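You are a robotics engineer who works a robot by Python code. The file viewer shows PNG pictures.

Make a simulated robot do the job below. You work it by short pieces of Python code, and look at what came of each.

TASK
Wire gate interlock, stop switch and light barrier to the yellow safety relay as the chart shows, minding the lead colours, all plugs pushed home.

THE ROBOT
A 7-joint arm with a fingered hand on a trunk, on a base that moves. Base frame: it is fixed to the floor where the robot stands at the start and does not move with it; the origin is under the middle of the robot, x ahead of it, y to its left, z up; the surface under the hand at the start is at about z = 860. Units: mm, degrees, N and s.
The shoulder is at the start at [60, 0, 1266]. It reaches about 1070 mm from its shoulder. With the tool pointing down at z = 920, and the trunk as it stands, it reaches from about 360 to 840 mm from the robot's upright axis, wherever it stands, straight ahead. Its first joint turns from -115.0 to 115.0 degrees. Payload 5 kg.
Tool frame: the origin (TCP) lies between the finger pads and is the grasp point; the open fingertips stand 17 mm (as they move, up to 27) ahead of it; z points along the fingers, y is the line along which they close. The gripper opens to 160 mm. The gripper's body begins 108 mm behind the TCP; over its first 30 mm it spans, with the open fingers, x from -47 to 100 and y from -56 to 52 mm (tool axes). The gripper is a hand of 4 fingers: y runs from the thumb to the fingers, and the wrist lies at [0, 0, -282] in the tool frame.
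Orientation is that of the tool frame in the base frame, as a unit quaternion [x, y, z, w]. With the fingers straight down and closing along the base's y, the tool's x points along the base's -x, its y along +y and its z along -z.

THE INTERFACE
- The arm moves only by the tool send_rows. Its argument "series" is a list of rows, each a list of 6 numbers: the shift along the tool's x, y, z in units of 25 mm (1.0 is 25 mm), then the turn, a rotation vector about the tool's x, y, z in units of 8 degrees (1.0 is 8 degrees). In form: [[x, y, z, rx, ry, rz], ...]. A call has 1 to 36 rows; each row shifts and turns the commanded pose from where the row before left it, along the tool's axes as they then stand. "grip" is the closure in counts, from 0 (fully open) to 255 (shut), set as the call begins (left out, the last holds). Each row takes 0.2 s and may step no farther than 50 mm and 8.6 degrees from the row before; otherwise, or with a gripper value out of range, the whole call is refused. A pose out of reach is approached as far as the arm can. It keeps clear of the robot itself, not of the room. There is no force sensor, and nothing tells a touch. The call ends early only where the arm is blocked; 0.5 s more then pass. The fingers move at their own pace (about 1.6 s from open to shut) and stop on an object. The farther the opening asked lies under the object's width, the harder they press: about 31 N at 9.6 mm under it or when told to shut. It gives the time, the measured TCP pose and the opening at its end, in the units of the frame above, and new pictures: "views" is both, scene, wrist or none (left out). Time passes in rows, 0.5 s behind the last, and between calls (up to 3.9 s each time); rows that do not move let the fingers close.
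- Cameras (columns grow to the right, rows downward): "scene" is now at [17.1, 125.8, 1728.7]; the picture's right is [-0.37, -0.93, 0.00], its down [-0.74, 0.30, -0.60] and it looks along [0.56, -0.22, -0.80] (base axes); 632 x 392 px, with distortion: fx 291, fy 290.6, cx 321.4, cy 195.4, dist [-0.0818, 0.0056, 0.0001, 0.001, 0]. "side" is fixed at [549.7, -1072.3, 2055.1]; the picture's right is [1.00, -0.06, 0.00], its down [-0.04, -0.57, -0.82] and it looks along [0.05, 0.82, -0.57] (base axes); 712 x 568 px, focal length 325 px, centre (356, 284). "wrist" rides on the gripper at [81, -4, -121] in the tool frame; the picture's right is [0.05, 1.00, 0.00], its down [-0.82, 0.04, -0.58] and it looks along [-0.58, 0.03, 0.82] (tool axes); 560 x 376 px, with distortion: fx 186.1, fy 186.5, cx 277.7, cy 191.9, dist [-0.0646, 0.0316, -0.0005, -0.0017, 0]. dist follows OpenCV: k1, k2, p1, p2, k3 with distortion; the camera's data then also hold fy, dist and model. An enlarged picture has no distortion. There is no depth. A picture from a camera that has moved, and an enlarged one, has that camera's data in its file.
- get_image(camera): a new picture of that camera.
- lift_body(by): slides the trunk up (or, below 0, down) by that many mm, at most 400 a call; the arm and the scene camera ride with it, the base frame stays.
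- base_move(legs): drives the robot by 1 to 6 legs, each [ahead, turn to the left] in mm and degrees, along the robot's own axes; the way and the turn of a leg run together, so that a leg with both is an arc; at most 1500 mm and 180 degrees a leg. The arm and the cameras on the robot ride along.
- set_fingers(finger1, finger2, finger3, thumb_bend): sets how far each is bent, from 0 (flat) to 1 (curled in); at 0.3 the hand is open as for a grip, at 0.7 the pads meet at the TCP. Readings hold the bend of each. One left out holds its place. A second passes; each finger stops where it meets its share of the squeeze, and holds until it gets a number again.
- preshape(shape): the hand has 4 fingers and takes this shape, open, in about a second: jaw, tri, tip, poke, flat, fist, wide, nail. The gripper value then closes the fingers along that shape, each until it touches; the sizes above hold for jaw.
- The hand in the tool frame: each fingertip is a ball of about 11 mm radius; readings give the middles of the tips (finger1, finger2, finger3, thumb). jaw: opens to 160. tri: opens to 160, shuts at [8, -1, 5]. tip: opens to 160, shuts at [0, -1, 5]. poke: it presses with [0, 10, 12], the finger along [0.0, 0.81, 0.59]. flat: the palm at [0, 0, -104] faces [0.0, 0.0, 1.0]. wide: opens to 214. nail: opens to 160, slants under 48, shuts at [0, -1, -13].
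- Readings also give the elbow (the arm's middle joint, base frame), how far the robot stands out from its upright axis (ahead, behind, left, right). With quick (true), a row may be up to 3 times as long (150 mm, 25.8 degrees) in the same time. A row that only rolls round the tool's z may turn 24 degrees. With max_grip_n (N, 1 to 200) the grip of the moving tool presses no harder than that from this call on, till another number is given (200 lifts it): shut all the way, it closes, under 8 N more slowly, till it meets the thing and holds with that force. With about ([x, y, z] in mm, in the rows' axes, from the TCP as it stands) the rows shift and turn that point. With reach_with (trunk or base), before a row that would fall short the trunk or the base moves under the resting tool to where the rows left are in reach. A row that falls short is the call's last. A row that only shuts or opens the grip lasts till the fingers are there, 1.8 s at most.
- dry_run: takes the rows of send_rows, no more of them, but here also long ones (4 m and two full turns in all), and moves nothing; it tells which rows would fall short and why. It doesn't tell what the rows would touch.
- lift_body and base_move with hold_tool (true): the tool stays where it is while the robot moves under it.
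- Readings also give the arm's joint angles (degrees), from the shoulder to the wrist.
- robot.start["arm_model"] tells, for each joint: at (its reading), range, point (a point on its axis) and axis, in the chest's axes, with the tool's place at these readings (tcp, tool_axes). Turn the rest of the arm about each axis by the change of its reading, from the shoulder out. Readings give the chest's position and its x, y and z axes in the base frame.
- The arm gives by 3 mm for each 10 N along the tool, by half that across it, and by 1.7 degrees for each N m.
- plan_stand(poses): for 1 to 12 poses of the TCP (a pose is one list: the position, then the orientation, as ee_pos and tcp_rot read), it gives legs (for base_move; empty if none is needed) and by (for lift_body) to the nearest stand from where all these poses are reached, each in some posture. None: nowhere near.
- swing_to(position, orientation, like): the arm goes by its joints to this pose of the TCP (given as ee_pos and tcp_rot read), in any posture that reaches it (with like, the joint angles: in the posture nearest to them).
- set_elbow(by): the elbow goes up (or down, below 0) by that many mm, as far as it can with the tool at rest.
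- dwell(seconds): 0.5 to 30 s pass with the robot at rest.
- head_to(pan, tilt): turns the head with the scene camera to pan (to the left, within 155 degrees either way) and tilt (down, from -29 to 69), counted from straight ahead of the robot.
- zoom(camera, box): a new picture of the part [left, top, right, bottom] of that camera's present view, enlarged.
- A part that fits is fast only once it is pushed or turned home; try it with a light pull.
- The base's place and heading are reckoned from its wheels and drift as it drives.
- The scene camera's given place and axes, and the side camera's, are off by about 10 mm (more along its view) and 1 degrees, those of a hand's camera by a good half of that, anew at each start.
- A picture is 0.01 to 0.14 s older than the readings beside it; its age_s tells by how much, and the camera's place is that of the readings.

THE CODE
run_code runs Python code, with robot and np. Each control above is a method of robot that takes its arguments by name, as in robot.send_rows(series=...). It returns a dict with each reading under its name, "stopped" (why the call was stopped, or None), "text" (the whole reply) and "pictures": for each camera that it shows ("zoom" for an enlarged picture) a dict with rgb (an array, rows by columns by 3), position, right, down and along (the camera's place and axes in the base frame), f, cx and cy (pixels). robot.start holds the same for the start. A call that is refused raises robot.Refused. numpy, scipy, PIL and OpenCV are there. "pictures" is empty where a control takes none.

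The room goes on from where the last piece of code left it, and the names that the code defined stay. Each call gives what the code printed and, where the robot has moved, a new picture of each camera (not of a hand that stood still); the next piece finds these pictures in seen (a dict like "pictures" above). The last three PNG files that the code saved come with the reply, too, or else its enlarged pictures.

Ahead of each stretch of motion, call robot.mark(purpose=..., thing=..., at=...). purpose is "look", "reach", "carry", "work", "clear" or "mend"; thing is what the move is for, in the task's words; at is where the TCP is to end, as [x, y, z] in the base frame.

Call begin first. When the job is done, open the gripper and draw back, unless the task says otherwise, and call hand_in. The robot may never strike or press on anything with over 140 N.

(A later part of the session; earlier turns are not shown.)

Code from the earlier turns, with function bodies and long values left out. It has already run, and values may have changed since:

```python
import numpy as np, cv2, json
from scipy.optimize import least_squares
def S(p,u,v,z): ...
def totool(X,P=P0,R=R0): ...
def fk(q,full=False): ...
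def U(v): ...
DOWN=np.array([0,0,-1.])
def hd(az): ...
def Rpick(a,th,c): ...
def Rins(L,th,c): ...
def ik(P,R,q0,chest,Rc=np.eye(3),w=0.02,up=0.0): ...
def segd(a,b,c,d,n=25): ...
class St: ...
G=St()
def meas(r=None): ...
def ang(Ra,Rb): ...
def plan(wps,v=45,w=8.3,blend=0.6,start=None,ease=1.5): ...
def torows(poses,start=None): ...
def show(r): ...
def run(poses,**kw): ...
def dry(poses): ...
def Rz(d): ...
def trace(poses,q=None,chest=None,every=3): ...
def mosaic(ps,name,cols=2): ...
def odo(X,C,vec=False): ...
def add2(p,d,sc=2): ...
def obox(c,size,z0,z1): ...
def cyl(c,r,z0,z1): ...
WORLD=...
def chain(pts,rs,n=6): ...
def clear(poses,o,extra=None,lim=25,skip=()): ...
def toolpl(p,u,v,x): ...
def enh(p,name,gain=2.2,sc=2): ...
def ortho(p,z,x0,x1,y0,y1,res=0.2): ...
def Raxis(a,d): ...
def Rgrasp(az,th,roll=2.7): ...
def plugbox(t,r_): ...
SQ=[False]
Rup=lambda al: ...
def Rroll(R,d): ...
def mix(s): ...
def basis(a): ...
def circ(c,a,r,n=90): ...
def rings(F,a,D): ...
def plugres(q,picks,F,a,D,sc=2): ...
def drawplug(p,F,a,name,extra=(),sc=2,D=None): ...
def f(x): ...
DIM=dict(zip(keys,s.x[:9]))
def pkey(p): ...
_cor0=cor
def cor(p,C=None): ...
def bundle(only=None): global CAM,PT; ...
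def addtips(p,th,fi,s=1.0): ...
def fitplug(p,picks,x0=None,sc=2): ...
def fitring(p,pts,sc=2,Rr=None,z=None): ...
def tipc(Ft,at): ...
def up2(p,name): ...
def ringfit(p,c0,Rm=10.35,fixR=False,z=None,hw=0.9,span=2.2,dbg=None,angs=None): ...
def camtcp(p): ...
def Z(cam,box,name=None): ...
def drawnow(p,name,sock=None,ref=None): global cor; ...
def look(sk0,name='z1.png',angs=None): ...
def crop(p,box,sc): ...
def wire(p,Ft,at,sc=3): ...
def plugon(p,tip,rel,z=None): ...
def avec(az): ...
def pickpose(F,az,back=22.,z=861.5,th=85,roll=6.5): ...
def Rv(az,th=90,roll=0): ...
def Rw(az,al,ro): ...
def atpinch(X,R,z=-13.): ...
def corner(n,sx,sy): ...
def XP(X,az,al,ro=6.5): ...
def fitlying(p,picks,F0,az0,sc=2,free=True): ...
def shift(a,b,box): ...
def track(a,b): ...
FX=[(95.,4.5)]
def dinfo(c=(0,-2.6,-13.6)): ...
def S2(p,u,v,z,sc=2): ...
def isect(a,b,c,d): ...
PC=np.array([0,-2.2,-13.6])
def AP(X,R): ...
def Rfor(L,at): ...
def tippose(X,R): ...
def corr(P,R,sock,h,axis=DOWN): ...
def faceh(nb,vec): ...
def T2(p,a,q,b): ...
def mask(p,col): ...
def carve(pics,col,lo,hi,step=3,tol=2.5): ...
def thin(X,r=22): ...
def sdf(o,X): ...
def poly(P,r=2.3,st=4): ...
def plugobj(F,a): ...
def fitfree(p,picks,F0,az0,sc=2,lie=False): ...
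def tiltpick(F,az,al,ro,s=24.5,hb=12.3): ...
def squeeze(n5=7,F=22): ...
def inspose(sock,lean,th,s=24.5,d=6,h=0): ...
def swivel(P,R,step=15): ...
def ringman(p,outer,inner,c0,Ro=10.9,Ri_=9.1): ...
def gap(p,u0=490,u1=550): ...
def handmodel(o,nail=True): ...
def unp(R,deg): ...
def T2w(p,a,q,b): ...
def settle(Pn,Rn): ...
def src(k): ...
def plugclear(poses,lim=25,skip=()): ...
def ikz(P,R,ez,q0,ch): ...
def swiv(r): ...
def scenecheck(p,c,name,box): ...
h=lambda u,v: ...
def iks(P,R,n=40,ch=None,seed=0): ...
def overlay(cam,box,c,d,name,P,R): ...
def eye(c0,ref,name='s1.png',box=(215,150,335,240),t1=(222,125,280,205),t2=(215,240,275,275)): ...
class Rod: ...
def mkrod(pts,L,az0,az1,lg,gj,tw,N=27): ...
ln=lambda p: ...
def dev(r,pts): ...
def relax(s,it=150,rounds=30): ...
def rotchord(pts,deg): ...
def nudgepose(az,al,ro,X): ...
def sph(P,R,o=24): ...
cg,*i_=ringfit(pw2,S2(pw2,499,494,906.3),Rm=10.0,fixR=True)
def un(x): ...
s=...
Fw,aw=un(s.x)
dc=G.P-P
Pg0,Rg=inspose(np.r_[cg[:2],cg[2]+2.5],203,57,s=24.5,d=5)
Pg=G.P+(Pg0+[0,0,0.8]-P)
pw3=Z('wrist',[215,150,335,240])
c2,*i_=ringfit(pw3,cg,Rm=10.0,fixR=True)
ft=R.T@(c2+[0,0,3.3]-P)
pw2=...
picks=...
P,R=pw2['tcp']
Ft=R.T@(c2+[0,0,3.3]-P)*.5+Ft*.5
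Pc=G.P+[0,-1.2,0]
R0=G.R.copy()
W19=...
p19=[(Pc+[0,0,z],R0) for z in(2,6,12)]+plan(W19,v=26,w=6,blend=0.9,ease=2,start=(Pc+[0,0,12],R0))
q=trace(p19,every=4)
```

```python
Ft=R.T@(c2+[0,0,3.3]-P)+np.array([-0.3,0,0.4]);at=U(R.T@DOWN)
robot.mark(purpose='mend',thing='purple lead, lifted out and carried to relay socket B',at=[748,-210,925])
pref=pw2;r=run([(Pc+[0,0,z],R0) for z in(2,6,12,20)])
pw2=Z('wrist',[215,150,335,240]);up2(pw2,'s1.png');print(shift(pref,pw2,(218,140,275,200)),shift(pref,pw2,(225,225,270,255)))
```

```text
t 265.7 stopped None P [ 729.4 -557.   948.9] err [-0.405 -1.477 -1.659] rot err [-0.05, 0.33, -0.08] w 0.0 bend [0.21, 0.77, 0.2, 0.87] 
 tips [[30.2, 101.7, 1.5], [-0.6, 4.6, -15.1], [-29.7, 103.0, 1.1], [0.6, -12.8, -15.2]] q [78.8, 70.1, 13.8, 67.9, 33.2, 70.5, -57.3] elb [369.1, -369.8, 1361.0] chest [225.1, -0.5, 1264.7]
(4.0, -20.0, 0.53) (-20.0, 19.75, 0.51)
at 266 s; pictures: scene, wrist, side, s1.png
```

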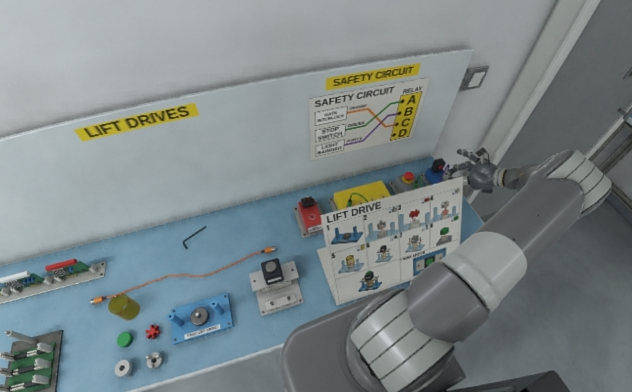

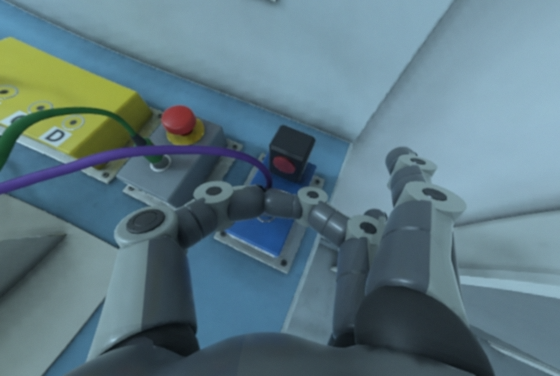

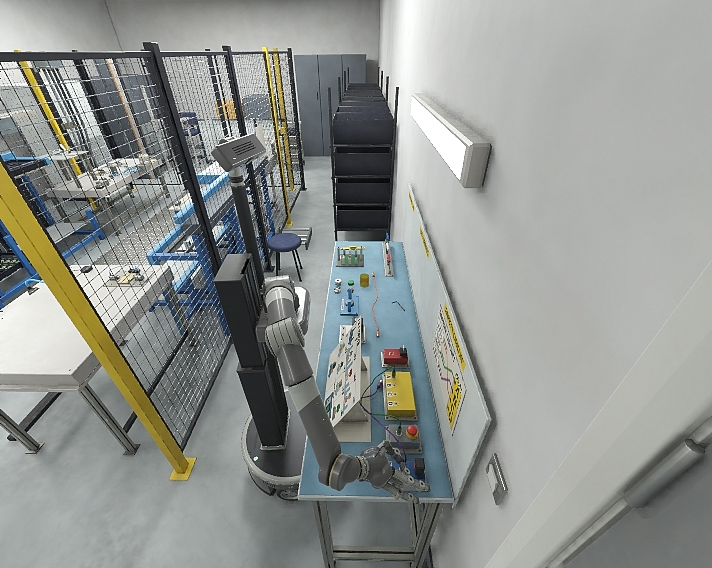

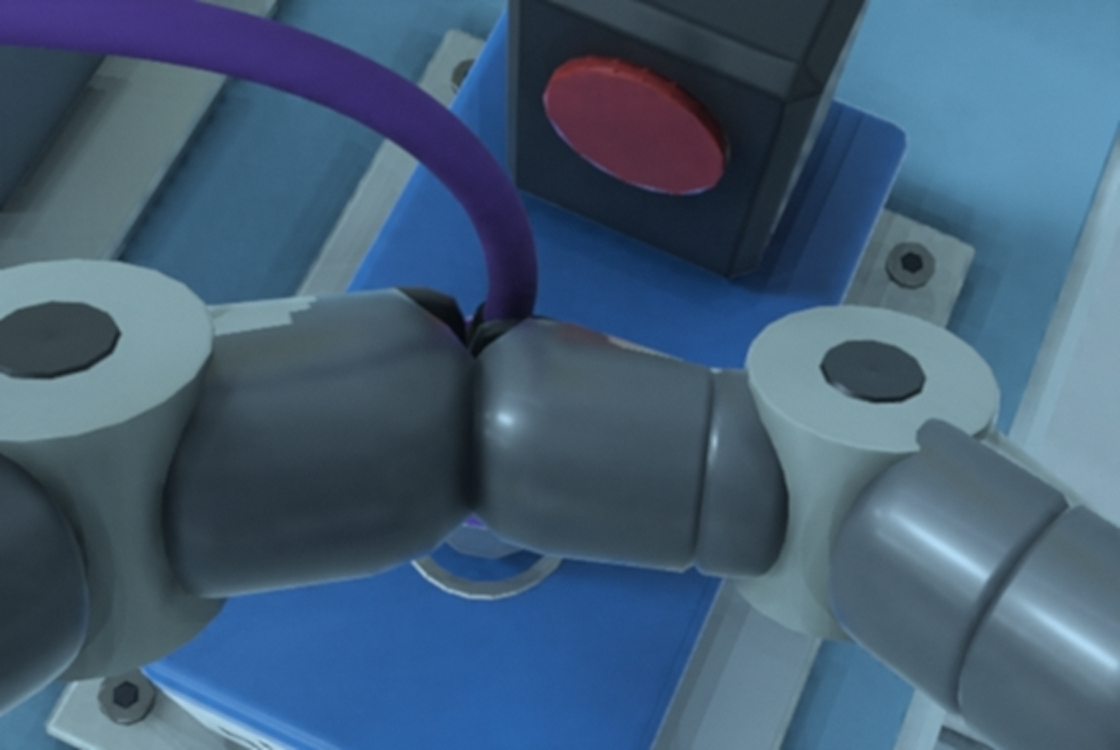

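```python
pg=Z('side',[396,458,412,476],'s2.png')
pz=Z('wrist',[245,190,290,230]);up2(pz,'s1.png')
ps=Z('scene',[430,155,470,190],'s3.png')
print(G.last['text'])
```

```text
time_s: 265.7
ee_pos: [729.4, -557.0, 948.9]
tcp_rot: [0.868, 0.149, 0.468, -0.081]
gripper_width: 0.0
shape: nail
bend: [0.21, 0.77, 0.2, 0.87]
fingertips: [[30.2, 101.7, 1.5], [-0.6, 4.6, -15.1], [-29.7, 103.0, 1.1], [0.6, -12.8, -15.2]]
joint angles: [78.8, 70.1, 13.8, 67.9, 33.2, 70.5, -57.3]
elbow: [369.1, -369.8, 1361.0]
joints allow a turn about the tool's z of: [250.0, -160.0]
trunk travel left (down, up): [-875.0, 115.0]
robot x, y, heading: [226.1, 0.6, 0.1]
stands out: [568.0, 302.0, 345.0, 705.0]
chest position: [225.1, -0.5, 1264.7]
chest axes: [[1.0, 0.0, 0.0], [0.0, 1.0, 0.0003], [0.0, -0.0003, 1.0]]
head pan, tilt: [-21.8, 53.2]
at 266 s; pictures: s2.png, s1.png, s3.png
```

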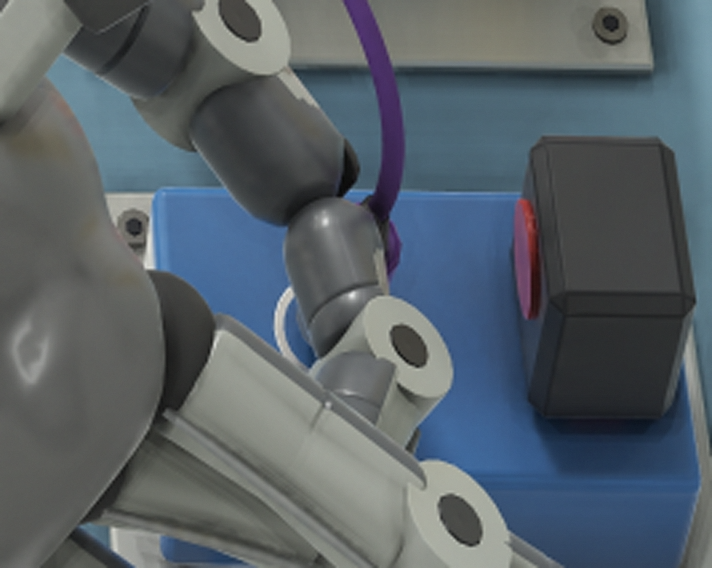

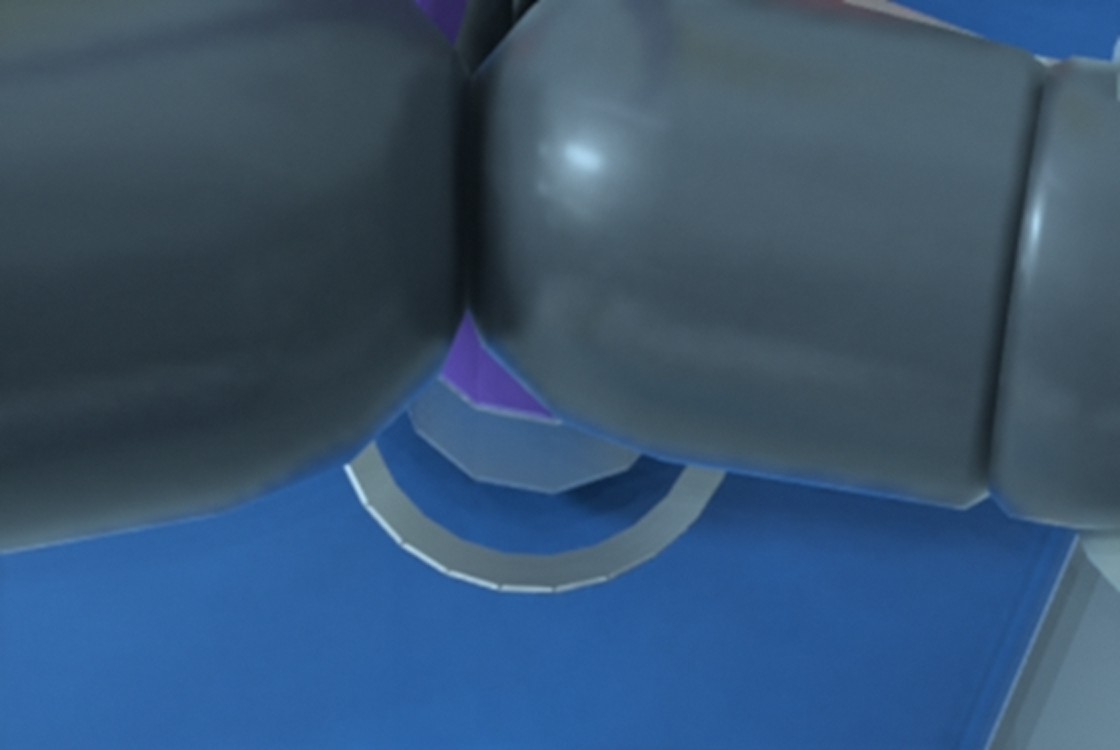

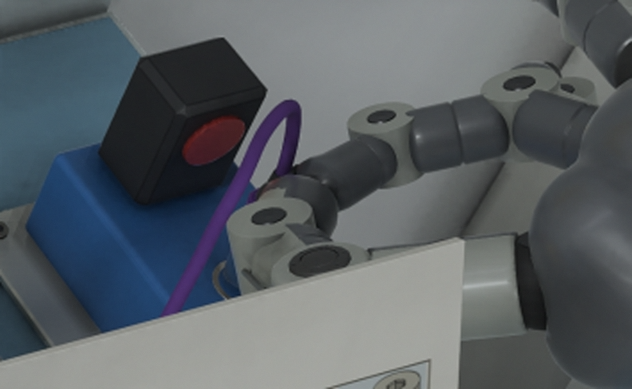

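```python
robot.mark(purpose='mend',thing='purple plug in the light barrier, gripped anew',at=[float(a) for a in Pc+avec(19.6)*3])
r=run([(G.P,G.R)]*3,grip=217,max_grip_n=200)
pw2=Z('wrist',[215,150,335,240]);up2(pw2,'s1.png');print(pw2['tcp'][0])
pg=Z('side',[396,458,412,476],'s2.png')
```

```text
t 267.5 stopped None P [ 729.4 -557.2  948.7] err [-0.405 -1.677 -1.859] rot err [-0.05, 0.33, -0.08] w 22.7 bend [0.01, 0.69, 0.02, 0.54] 
 tips [[29.9, 124.7, -15.0], [0.7, 22.9, -12.5], [-29.6, 124.5, -14.2], [-0.1, -24.0, -13.6]] q [78.7, 70.2, 13.8, 67.8, 33.1, 70.6, -57.2] elb [369.1, -369.8, 1361.0] chest [225.2, -0.4, 1264.7]
[ 726.891 -558.613  948.134]
at 268 s; pictures: scene, wrist, side, s1.png, s2.png
```

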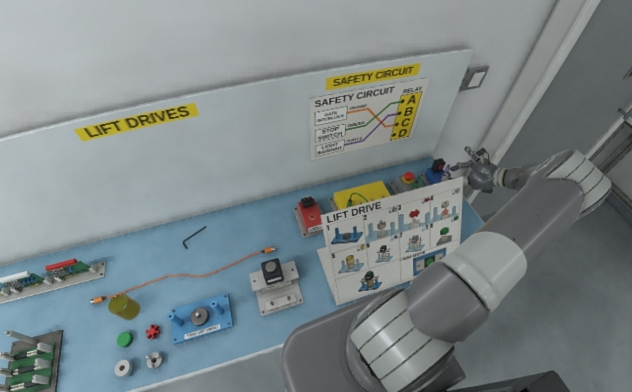

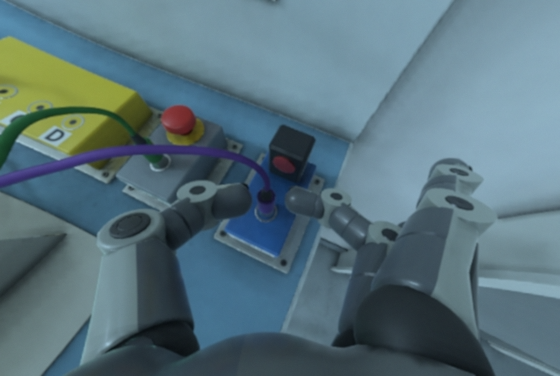

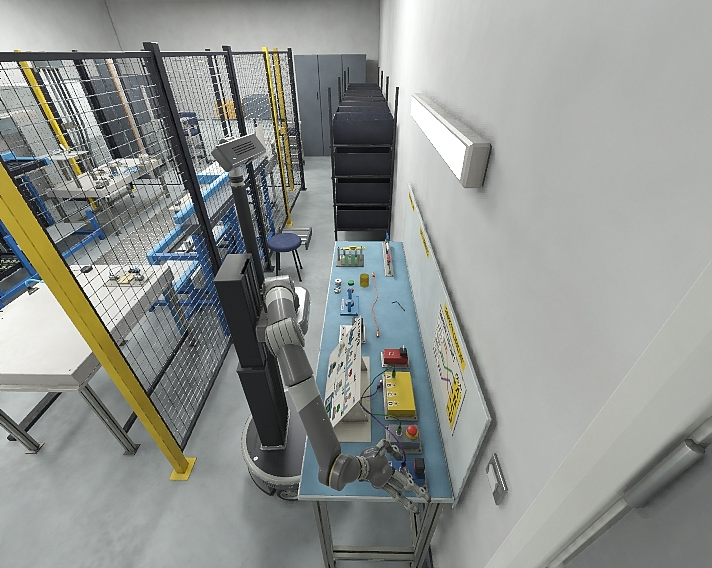

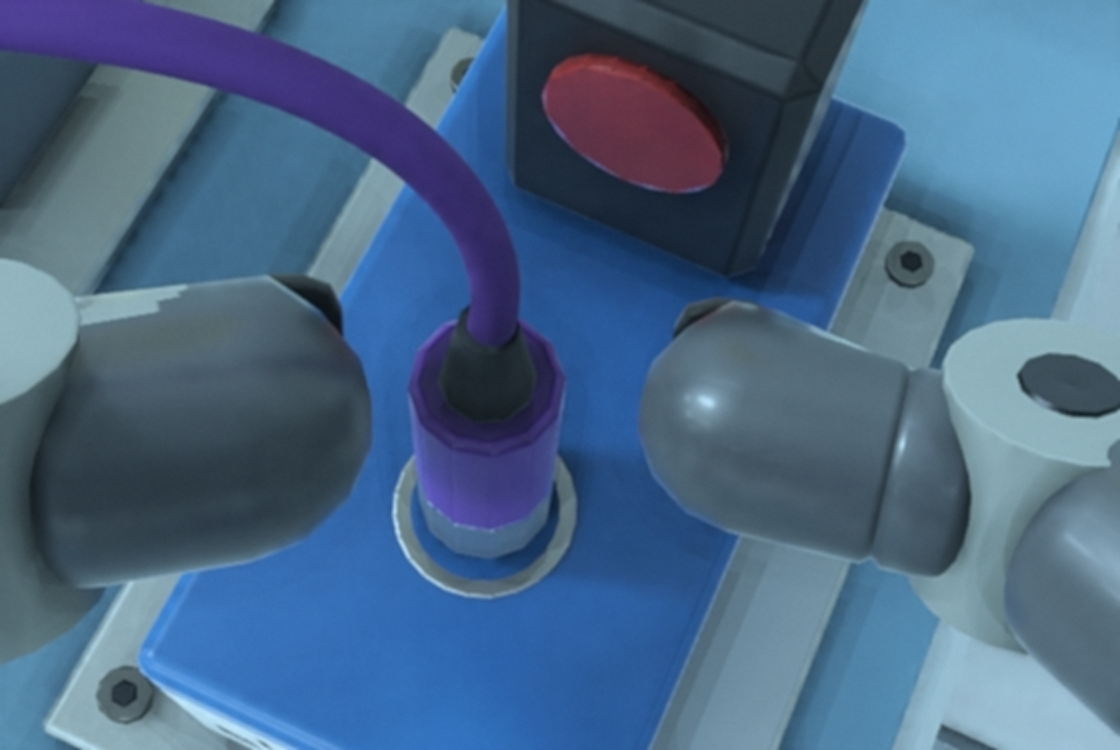

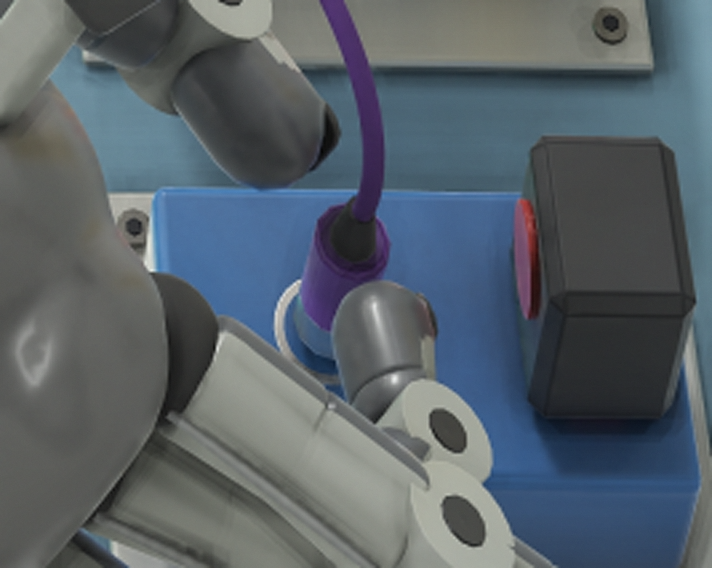

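```python
P,R=pw2['tcp'];cg,*i_=ringfit(pw2,S2(pw2,485,513,906.5),Rm=10.0,fixR=True);print('blue',cg,i_)
picks=dict(sil=[(410,393),(565,385),(418,485),(554,480)],junc=[(432,508),(455,524),(487,530),(515,523),(538,503)],front=[(430,535),(455,553),(487,559),(520,549),(542,527)],back=[(425,425),(452,447),(490,452),(530,441),(555,417)],rel=[(493,348),(467,333),(519,330)],rel0=[(490,422),(445,395),(532,392)])
q=_cor0(pw2)
def un(x): return np.r_[cg[:2]+x[3:5],cg[2]+x[0]],U([x[1],x[2],-1])
s=least_squares(lambda x:np.r_[plugres(q,picks,*un(x),DIM,2),(x[3:5]+5*x[1:3])*1.5,x[1:3]*3],[3,0,0,0,0],loss='soft_l1',f_scale=.2);Fw,aw=un(s.x);print(s.x,np.sqrt(np.mean(s.fun**2)))
print('side: back ring centre',S(pg,352,238,cg[2]+4+33.5)-S(pg,327,330,cg[2]))
```

```text
blue [ 720.821 -558.72   908.978] [10.0, 62, 0.048]
[ 4.098 -0.063 -0.005  0.362  0.119] 0.16559639835100234
side: back ring centre [ 2.705  0.805 37.5  ]
at 268 s; pictures: none, as the robot has not moved
```

```python
Pg=Pc+avec(19.6)*4.4+[0,0.3,-2.6]
r=run([(Pg+[-1.5,-0.5,15],R0),(Pg+[0,0,6],R0),(Pg+[0,0,1.5],R0),(Pg,R0)])
pw3=Z('wrist',[215,150,335,240]);up2(pw3,'s2.png');P,R=pw3['tcp'];c2,*i_=ringfit(pw3,c2,Rm=10.0,fixR=True);ft=R.T@(c2+[0,0,4]-P);print('plug face in tool',ft,c2,i_)
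a_=R.T@U([-0.06,0,-1]);v=ft-np.array([0,-2.5,-13]);print('s',v@a_,'d',v-a_*(v@a_))
```

```text
t 268.6 stopped None P [ 732.8 -556.   928.2] err [-1.15  -2.253  0.241] rot err [-0.05, 0.33, -0.08] w 22.8 bend [0.01, 0.69, 0.02, 0.54] 
 tips [[29.9, 124.7, -15.0], [0.7, 22.9, -12.5], [-29.6, 124.5, -14.2], [-0.1, -24.0, -13.6]] q [78.3, 72.7, 13.9, 66.1, 33.4, 69.8, -57.7] elb [370.6, -372.5, 1344.2] chest [225.2, -0.5, 1264.7]
plug face in tool [-17.349  -1.927  -0.459] [ 721.79  -558.32   908.267] [10.0, 58, 0.039]
s 21.286741854203534 d [1.054 0.971 1.85 ]
at 269 s; pictures: scene, wrist, side, s2.png
```

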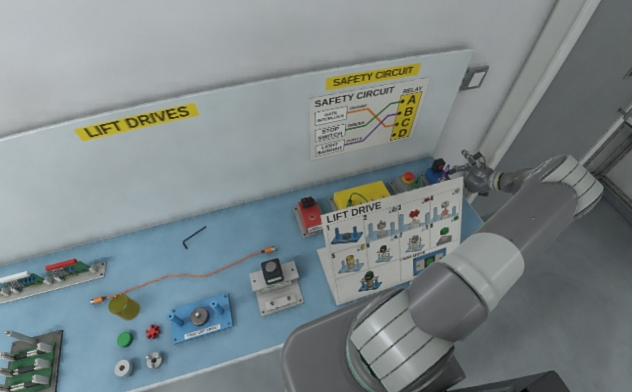

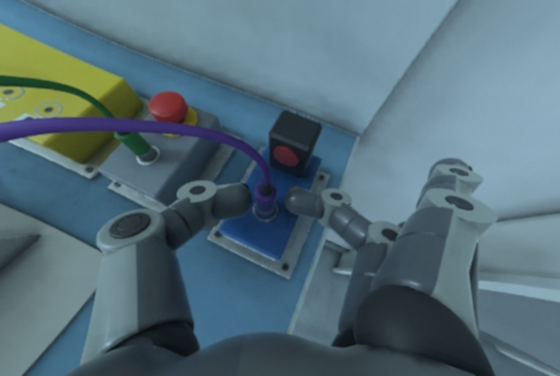

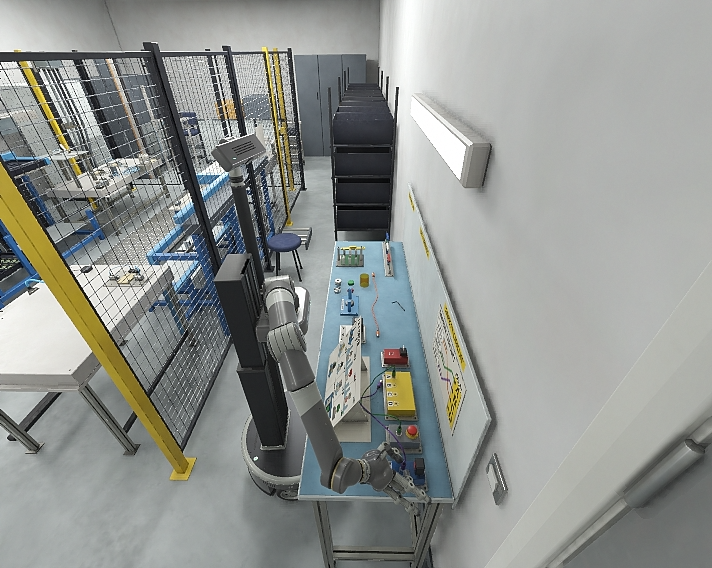

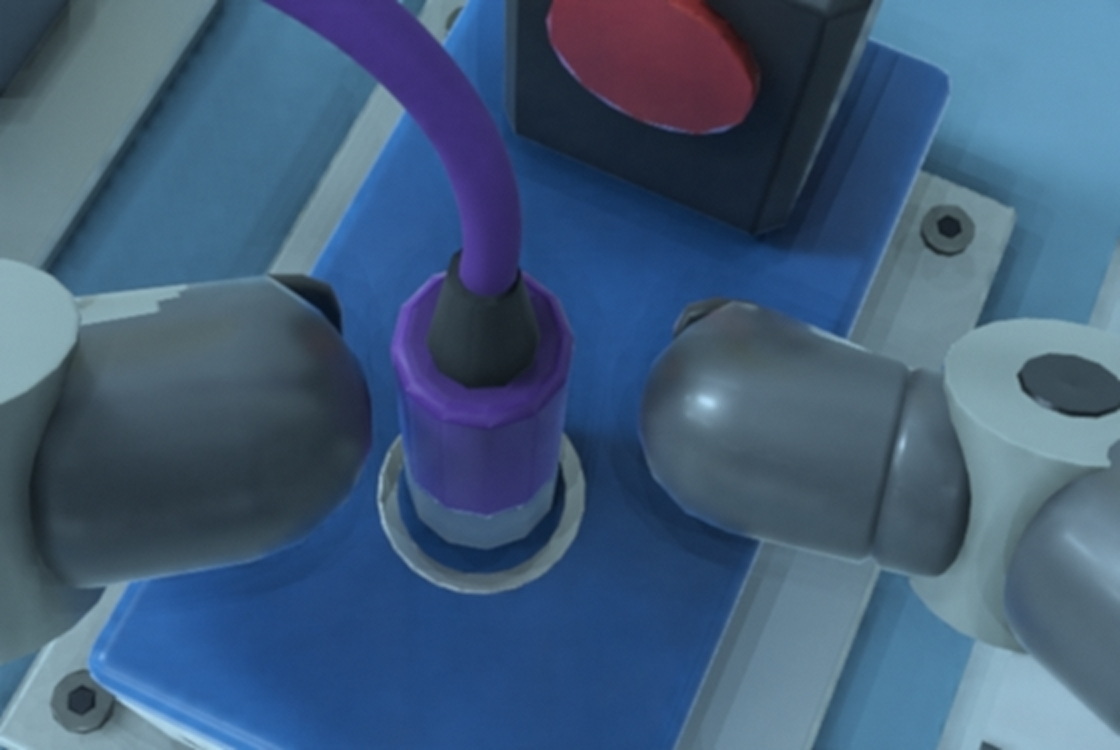

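```python
r=squeeze(5,F=26)
pw2=Z('wrist',[215,150,335,240]);up2(pw2,'s1.png');print(shift(pw3,pw2,(215,140,270,200)),shift(pw3,pw2,(222,245,262,272)))
```

```text
t 270.5 stopped None P [ 732.6 -555.9  928.2] err [-1.35  -2.153  0.241] rot err [-0.05, 0.33, -0.08] w 11.7 bend [0.19, 0.73, 0.2, 0.57] 
 tips [[29.6, 103.9, -0.5], [-0.7, 15.1, -11.8], [-29.9, 103.1, 0.6], [-0.5, -19.9, -13.7]] q [78.3, 72.7, 13.9, 66.2, 33.5, 69.8, -57.7] elb [370.6, -372.5, 1344.2] chest [225.1, -0.3, 1264.7]
t 271.5 stopped None P [ 732.5 -555.9  928.2] err [-1.45  -2.153  0.241] rot err [-0.05, 0.33, -0.08] w 8.9 bend [0.26, 0.73, 0.26, 0.58] 
 tips [[30.4, 96.4, 4.0], [0.8, 14.0, -11.9], [-30.3, 96.4, 4.2], [-0.3, -17.9, -15.7]] q [78.3, 72.7, 13.9, 66.2, 33.5, 69.8, -57.7] elb [370.6, -372.5, 1344.2] chest [225.1, -0.3, 1264.7]
(4.5, 3.75, 0.98) (2.0, 0.0, 0.95)
at 272 s; pictures: scene, wrist, side, s1.png
```

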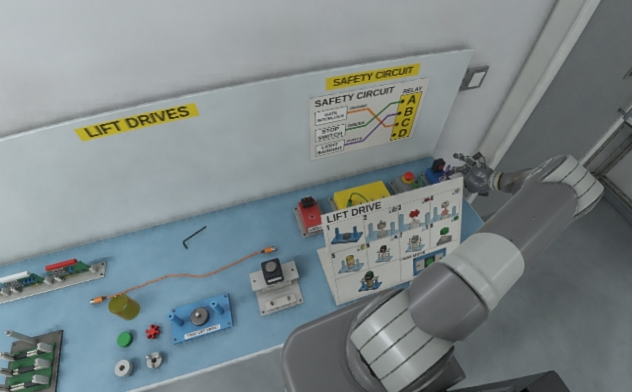

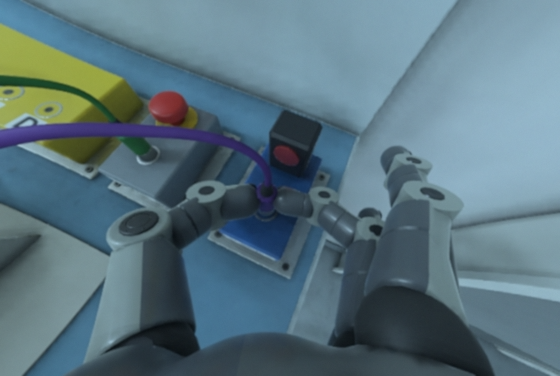

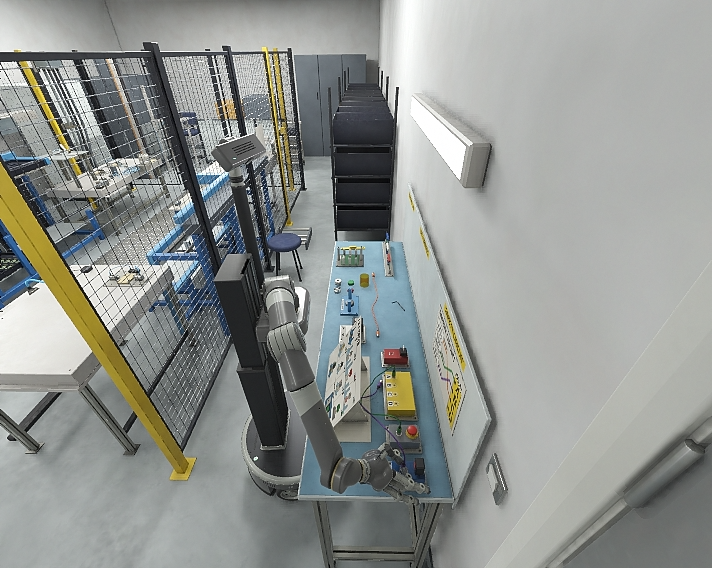

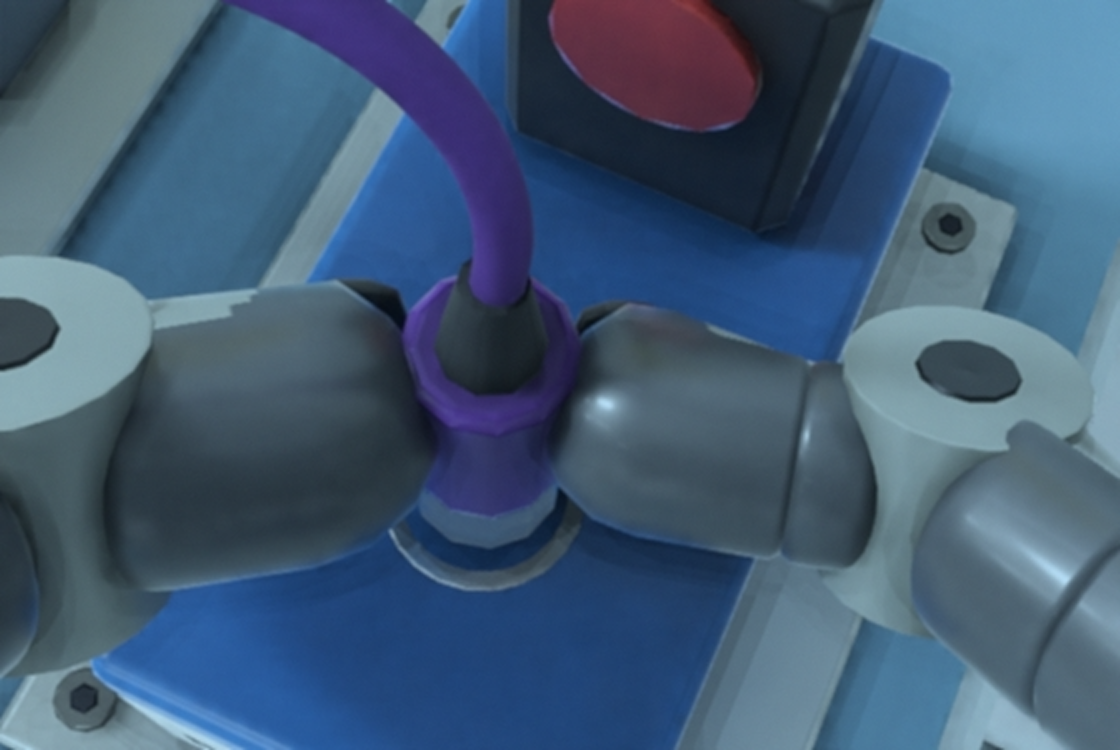

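```python
robot.mark(purpose='mend',thing='purple lead, lifted out and carried to relay socket B',at=[748,-210,925])
pref=pw2;Pc=G.P.copy();r=run([(Pc+[0,0,z],R0) for z in(2,4,6)])
pw2=Z('wrist',[215,150,335,240]);up2(pw2,'s1.png');print(shift(pref,pw2,(218,140,275,200)),shift(pref,pw2,(222,245,262,272)),pw2['tcp'][0]-pref['tcp'][0])
```

```text
t 272.6 stopped None P [ 732.7 -556.5  934.5] err [-1.25  -2.753  0.541] rot err [-0.05, 0.33, -0.08] w 8.4 bend [0.26, 0.73, 0.26, 0.58] 
 tips [[29.4, 95.4, 4.2], [0.8, 14.0, -11.9], [-30.1, 95.2, 5.1], [-0.1, -17.8, -13.4]] q [78.4, 72.0, 14.0, 66.8, 33.5, 69.8, -57.6] elb [371.2, -370.0, 1349.6] chest [225.3, -0.6, 1264.8]
(1.0, -1.5, 0.98) (1.25, 1.5, 0.87) [0.014 0.144 4.428]
at 273 s; pictures: scene, wrist, side, s1.png
```

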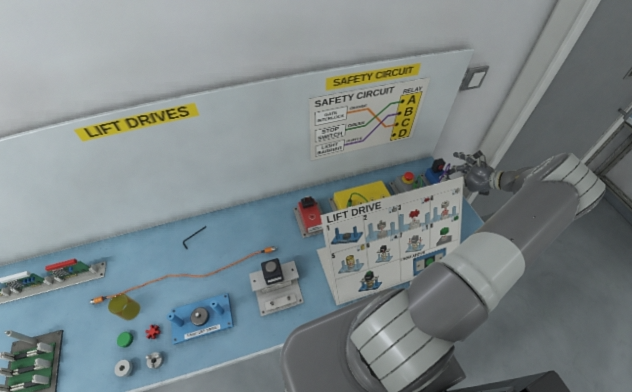

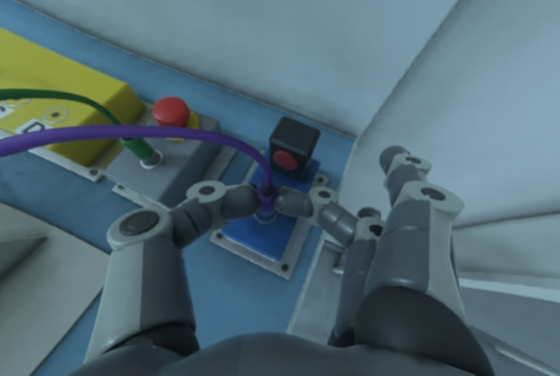

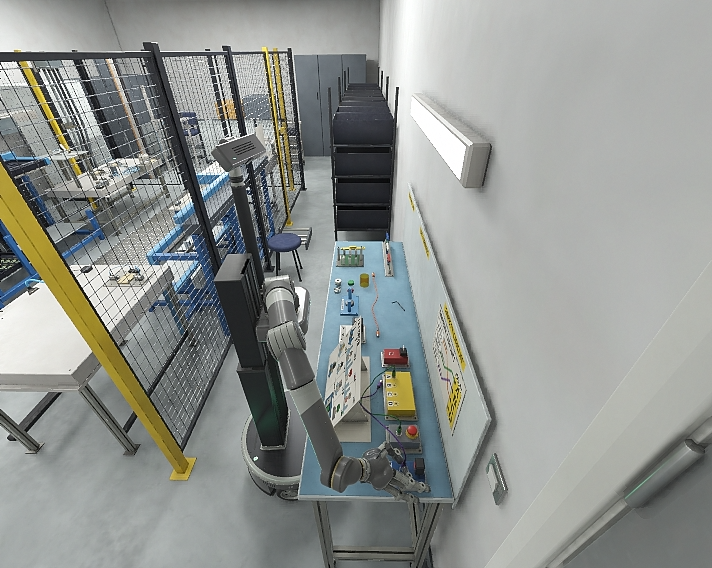

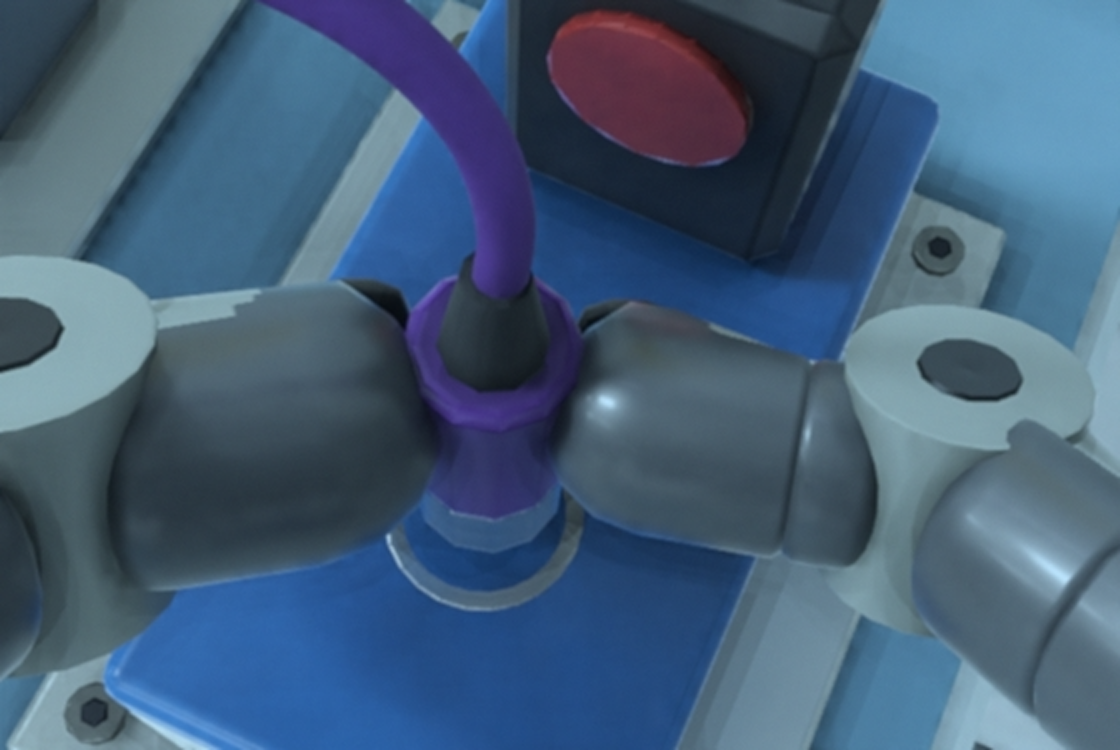

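```python
Ft=np.array([-17.6,-1.2,-0.2]);at=U(a_)
W19=[(Pc+[0,0,48],R0),XP([718,-520,1100],215,-42,1),XP([706,-440,1220],248,-18,3),XP([702,-398,1330],272,-4,4),XP([705,-392,1430],276,0,4)]
p19=plan(W19,v=26,w=6,blend=0.9,ease=2.5);print(len(p19))
pref=pw2;r=run(p19)
pw2=Z('wrist',[215,150,335,240]);up2(pw2,'s1.png');print(shift(pref,pw2,(218,140,275,200)),shift(pref,pw2,(222,245,262,272)))
pd=Z('side',[330,270,470,470],'s2.png');ps2=Z('scene',[330,60,480,220],'s3.png')
```

```text
24
t 278.0 stopped None P [ 708.1 -392.9 1416. ] err [ 1.206 -1.099 -1.101] rot err [0.12, 0.11, -0.32] w 8.4 bend [0.26, 0.73, 0.26, 0.58] 
 tips [[29.4, 95.4, 4.2], [0.8, 14.0, -11.9], [-30.1, 95.2, 5.1], [-0.1, -17.8, -13.4]] q [50.3, 21.8, 9.1, 61.4, -38.9, 115.9, -86.3] elb [404.4, -135.9, 1609.9] chest [225.2, -0.2, 1264.7]
(-2.25, -5.0, 0.74) (-1.25, 0.25, 0.8)
at 279 s; pictures: scene, wrist, side, s1.png, s2.png, s3.png
```

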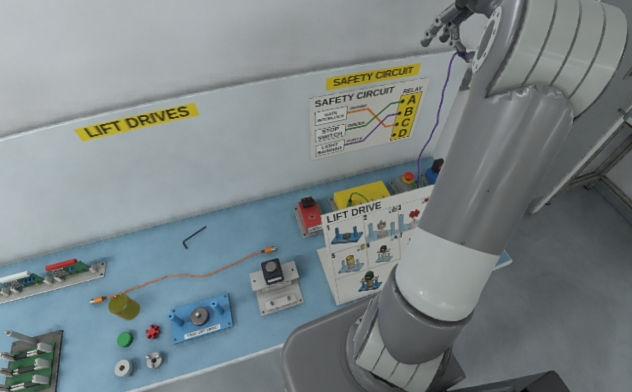

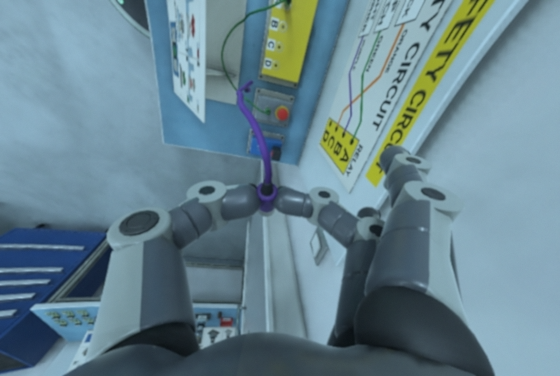

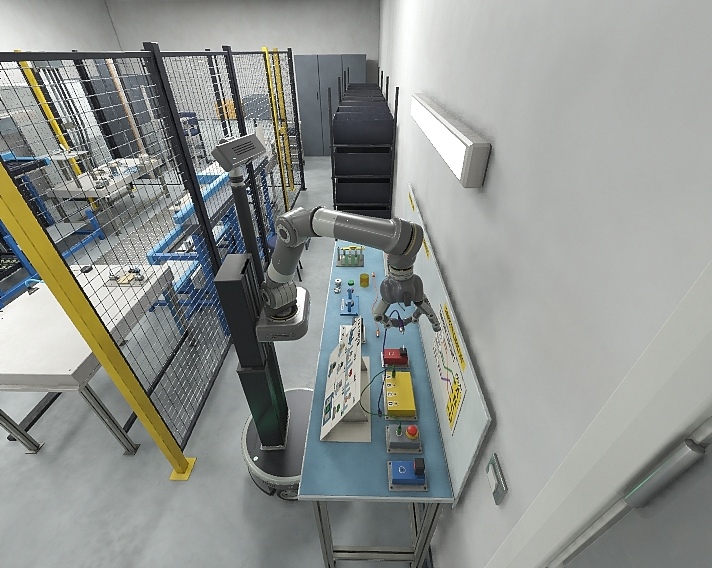

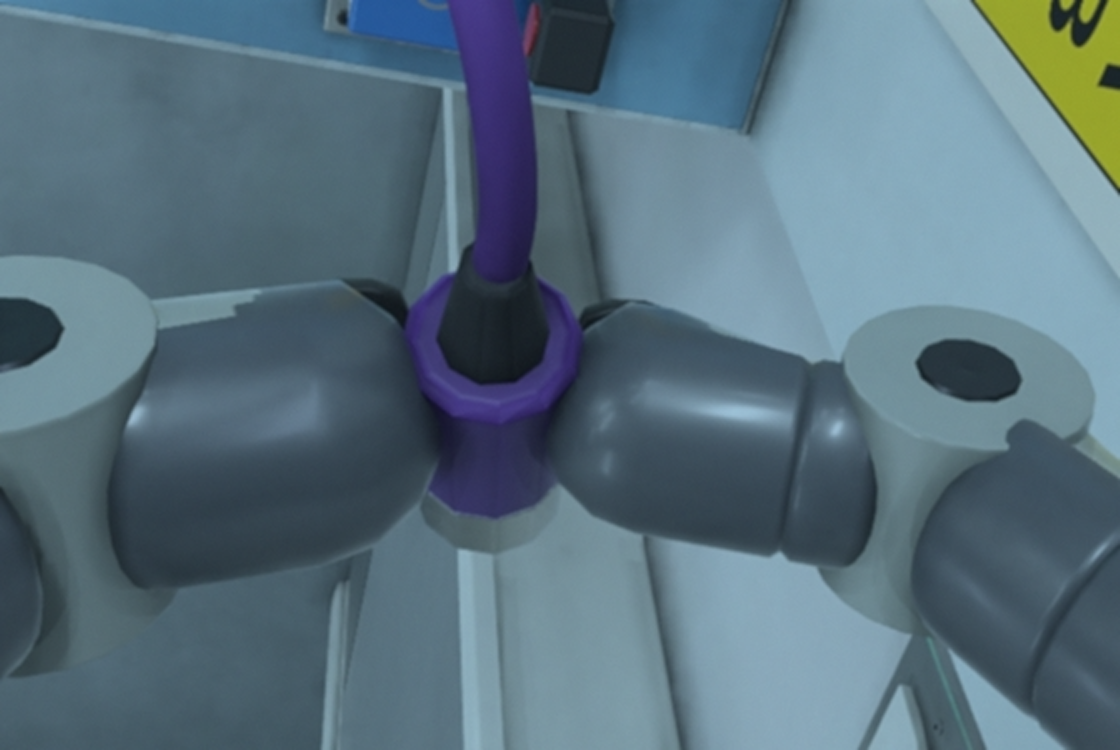

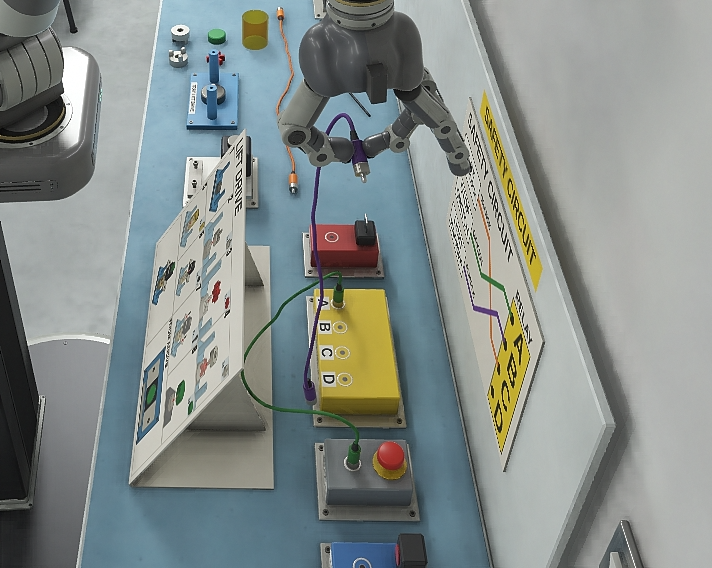

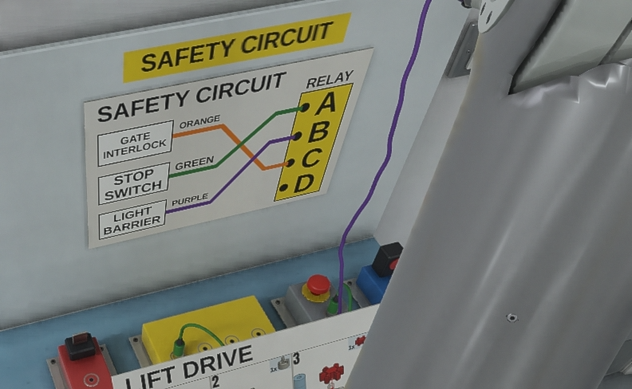

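```python
pwa=Z('wrist',[225,65,275,115],'s1.png');pda=Z('side',[370,402,392,424],'s2.png')
```

```text
at 283 s; pictures: s1.png, s2.png
```

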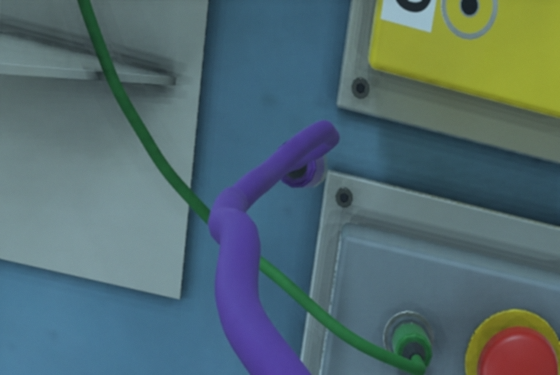

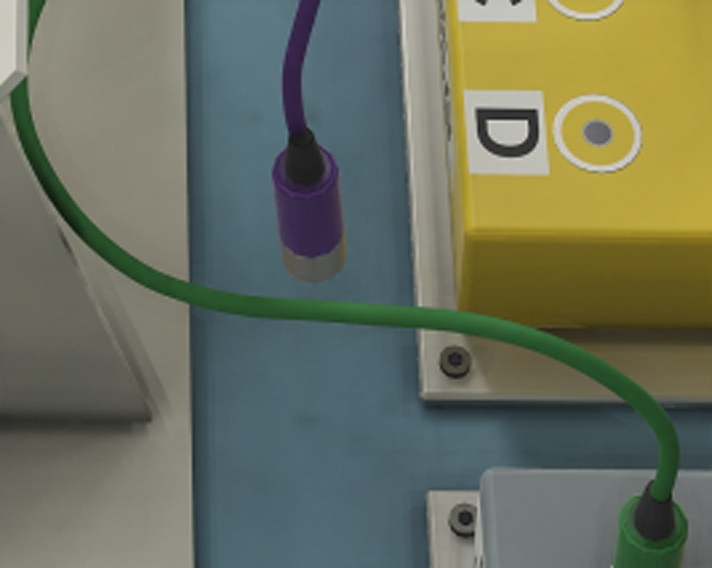

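```python
Xb=T2(pwa,(299,167),pda,(305,168));print(Xb, 'pinch',G.P+G.R@PC)
print([ (z,S(pda,305,168,z).round(0).tolist(),S(pwa,299,167,z).round(0).tolist()) for z in(960,980,1000,1020)])
pd=Z('side',[330,270,470,470]);ps2=Z('scene',[330,30,480,220])
X=carve([pd,ps2],'purple',(620,-420,950),(780,-250,1500),step=4,tol=2);print(thin(X[np.argsort(X[:,2])],35).round(0).tolist())
```

```text
(array([ 669.991, -361.858,  980.773]), [10.1, 10.1]) pinch [ 703.768 -392.13  1430.515]
[(960, [662.0, -346.0, 960.0], [680.0, -365.0, 960.0]), (980, [660.0, -360.0, 980.0], [680.0, -363.0, 980.0]), (1000, [658.0, -373.0, 1000.0], [680.0, -362.0, 1000.0]), (1020, [656.0, -386.0, 1020.0], [681.0, -360.0, 1020.0])]
[[673.0, -348.0, 1023.0], [678.0, -345.0, 1059.0], [684.0, -340.0, 1092.0], [690.0, -333.0, 1132.0], [688.0, -334.0, 1168.0], [683.0, -338.0, 1201.0], [680.0, -341.0, 1233.0], [677.0, -340.0, 1271.0], [738.0, -255.0, 1278.0], [679.0, -339.0, 1304.0], [681.0, -338.0, 1339.0], [717.0, -369.0, 1397.0], [693.0, -343.0, 1414.0], [710.0, -385.0, 1424.0], [693.0, -363.0, 1437.0]]
at 287 s; pictures: 590_zoom.png, 591_zoom.png
```

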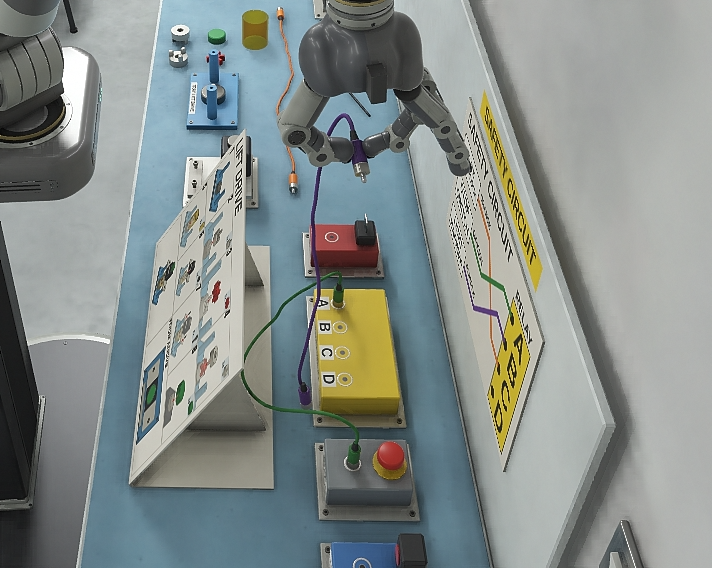

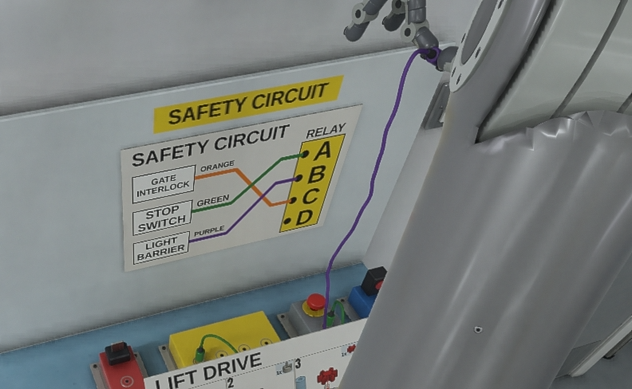

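```python
def shaped(ps,n=7):
    X=np.array([G.P]*(n-1)+[p for p,r in ps]+[ps[-1][0]]*(n-1));Rs=[G.R]*(n//2)+[r for p,r in ps]+[ps[-1][1]]*(n//2)
    Y=np.array([X[i:i+n].mean(0) for i in range(len(X)-n+1)]);return [(y,r) for y,r in zip(Y,Rs)]
W20=[XP([725,-375,1505],276,0,4),XP([805,-250,1515],274,0,4),XP([810,-40,1500],272,0,4),XP([810,150,1430],272,0,4),XP([810,280,1378],272,0,4)]
p20=shaped(plan(W20,v=46,w=6,blend=0.4,ease=1));print(len(p20));clear(p20,14,lim=60);q=trace(p20,every=4);dry(p20)
print([(P+R@PC+[-30,35,-490]).round(0).tolist() for P,R in p20[::2]])
```

```text
24
[(('wrist', 'lamp'), (29.1, 10)), (('f3', 'roomwall'), (39.3, 10)), (('f1', 'roomwall'), (45.8, 10)), (('f3', 'wall'), (54.8, 23)), (('f1', 'wall'), (58.5, 23))]
0 [ 708. -391. 1420.] [ 50.  22.   9.  61. -39. 117. -87.] e0.0 elb [ 405. -134. 1610.] card 315
4 [ 739. -350. 1464.] [ 45.  24.  11.  52. -48. 128. -88.] e0.0 elb [ 424. -131. 1604.] card 366
8 [ 794. -216. 1496.] [ 34.  22.  17.  50. -54. 134. -73.] e0.0 elb [ 440.  -90. 1610.] card 415
12 [ 811.  -41. 1476.] [ 22.  15.  25.  63. -49. 123. -45.] e0.0 elb [ 418.  -37. 1628.] card 399
16 [ 812.  132. 1423.] [ 10.  17.  33.  70. -47. 112. -18.] e0.0 elb [ 429.   -3. 1626.] card 380
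20 [ 812.  253. 1376.] [ -1.  24.  38.  69. -51. 108.  -0.] e0.0 elb [ 471.   28. 1605.] card 410
23 [ 812.  280. 1365.] [ -4.  26.  39.  67. -53. 107.   3.] e0.0 elb [ 483.   39. 1597.] card 421
24 every row is in reach
fingertips at the last pose, as now bent (base frame): [[906.0, 312.0, 1367.0], [826.0, 280.0, 1377.0], [909.0, 252.0, 1366.0], [794.0, 278.0, 1377.0]]
[[675.0, -356.0, 944.0], [683.0, -347.0, 964.0], [706.0, -316.0, 987.0], [735.0, -260.0, 1010.0], [761.0, -181.0, 1020.0], [775.0, -95.0, 1014.0], [778.0, -6.0, 999.0], [779.0, 81.0, 976.0], [779.0, 167.0, 946.0], [779.0, 240.0, 918.0], [779.0, 288.0, 899.0], [779.0, 312.0, 890.0]]
at 291 s; pictures: scene, wrist, side
```

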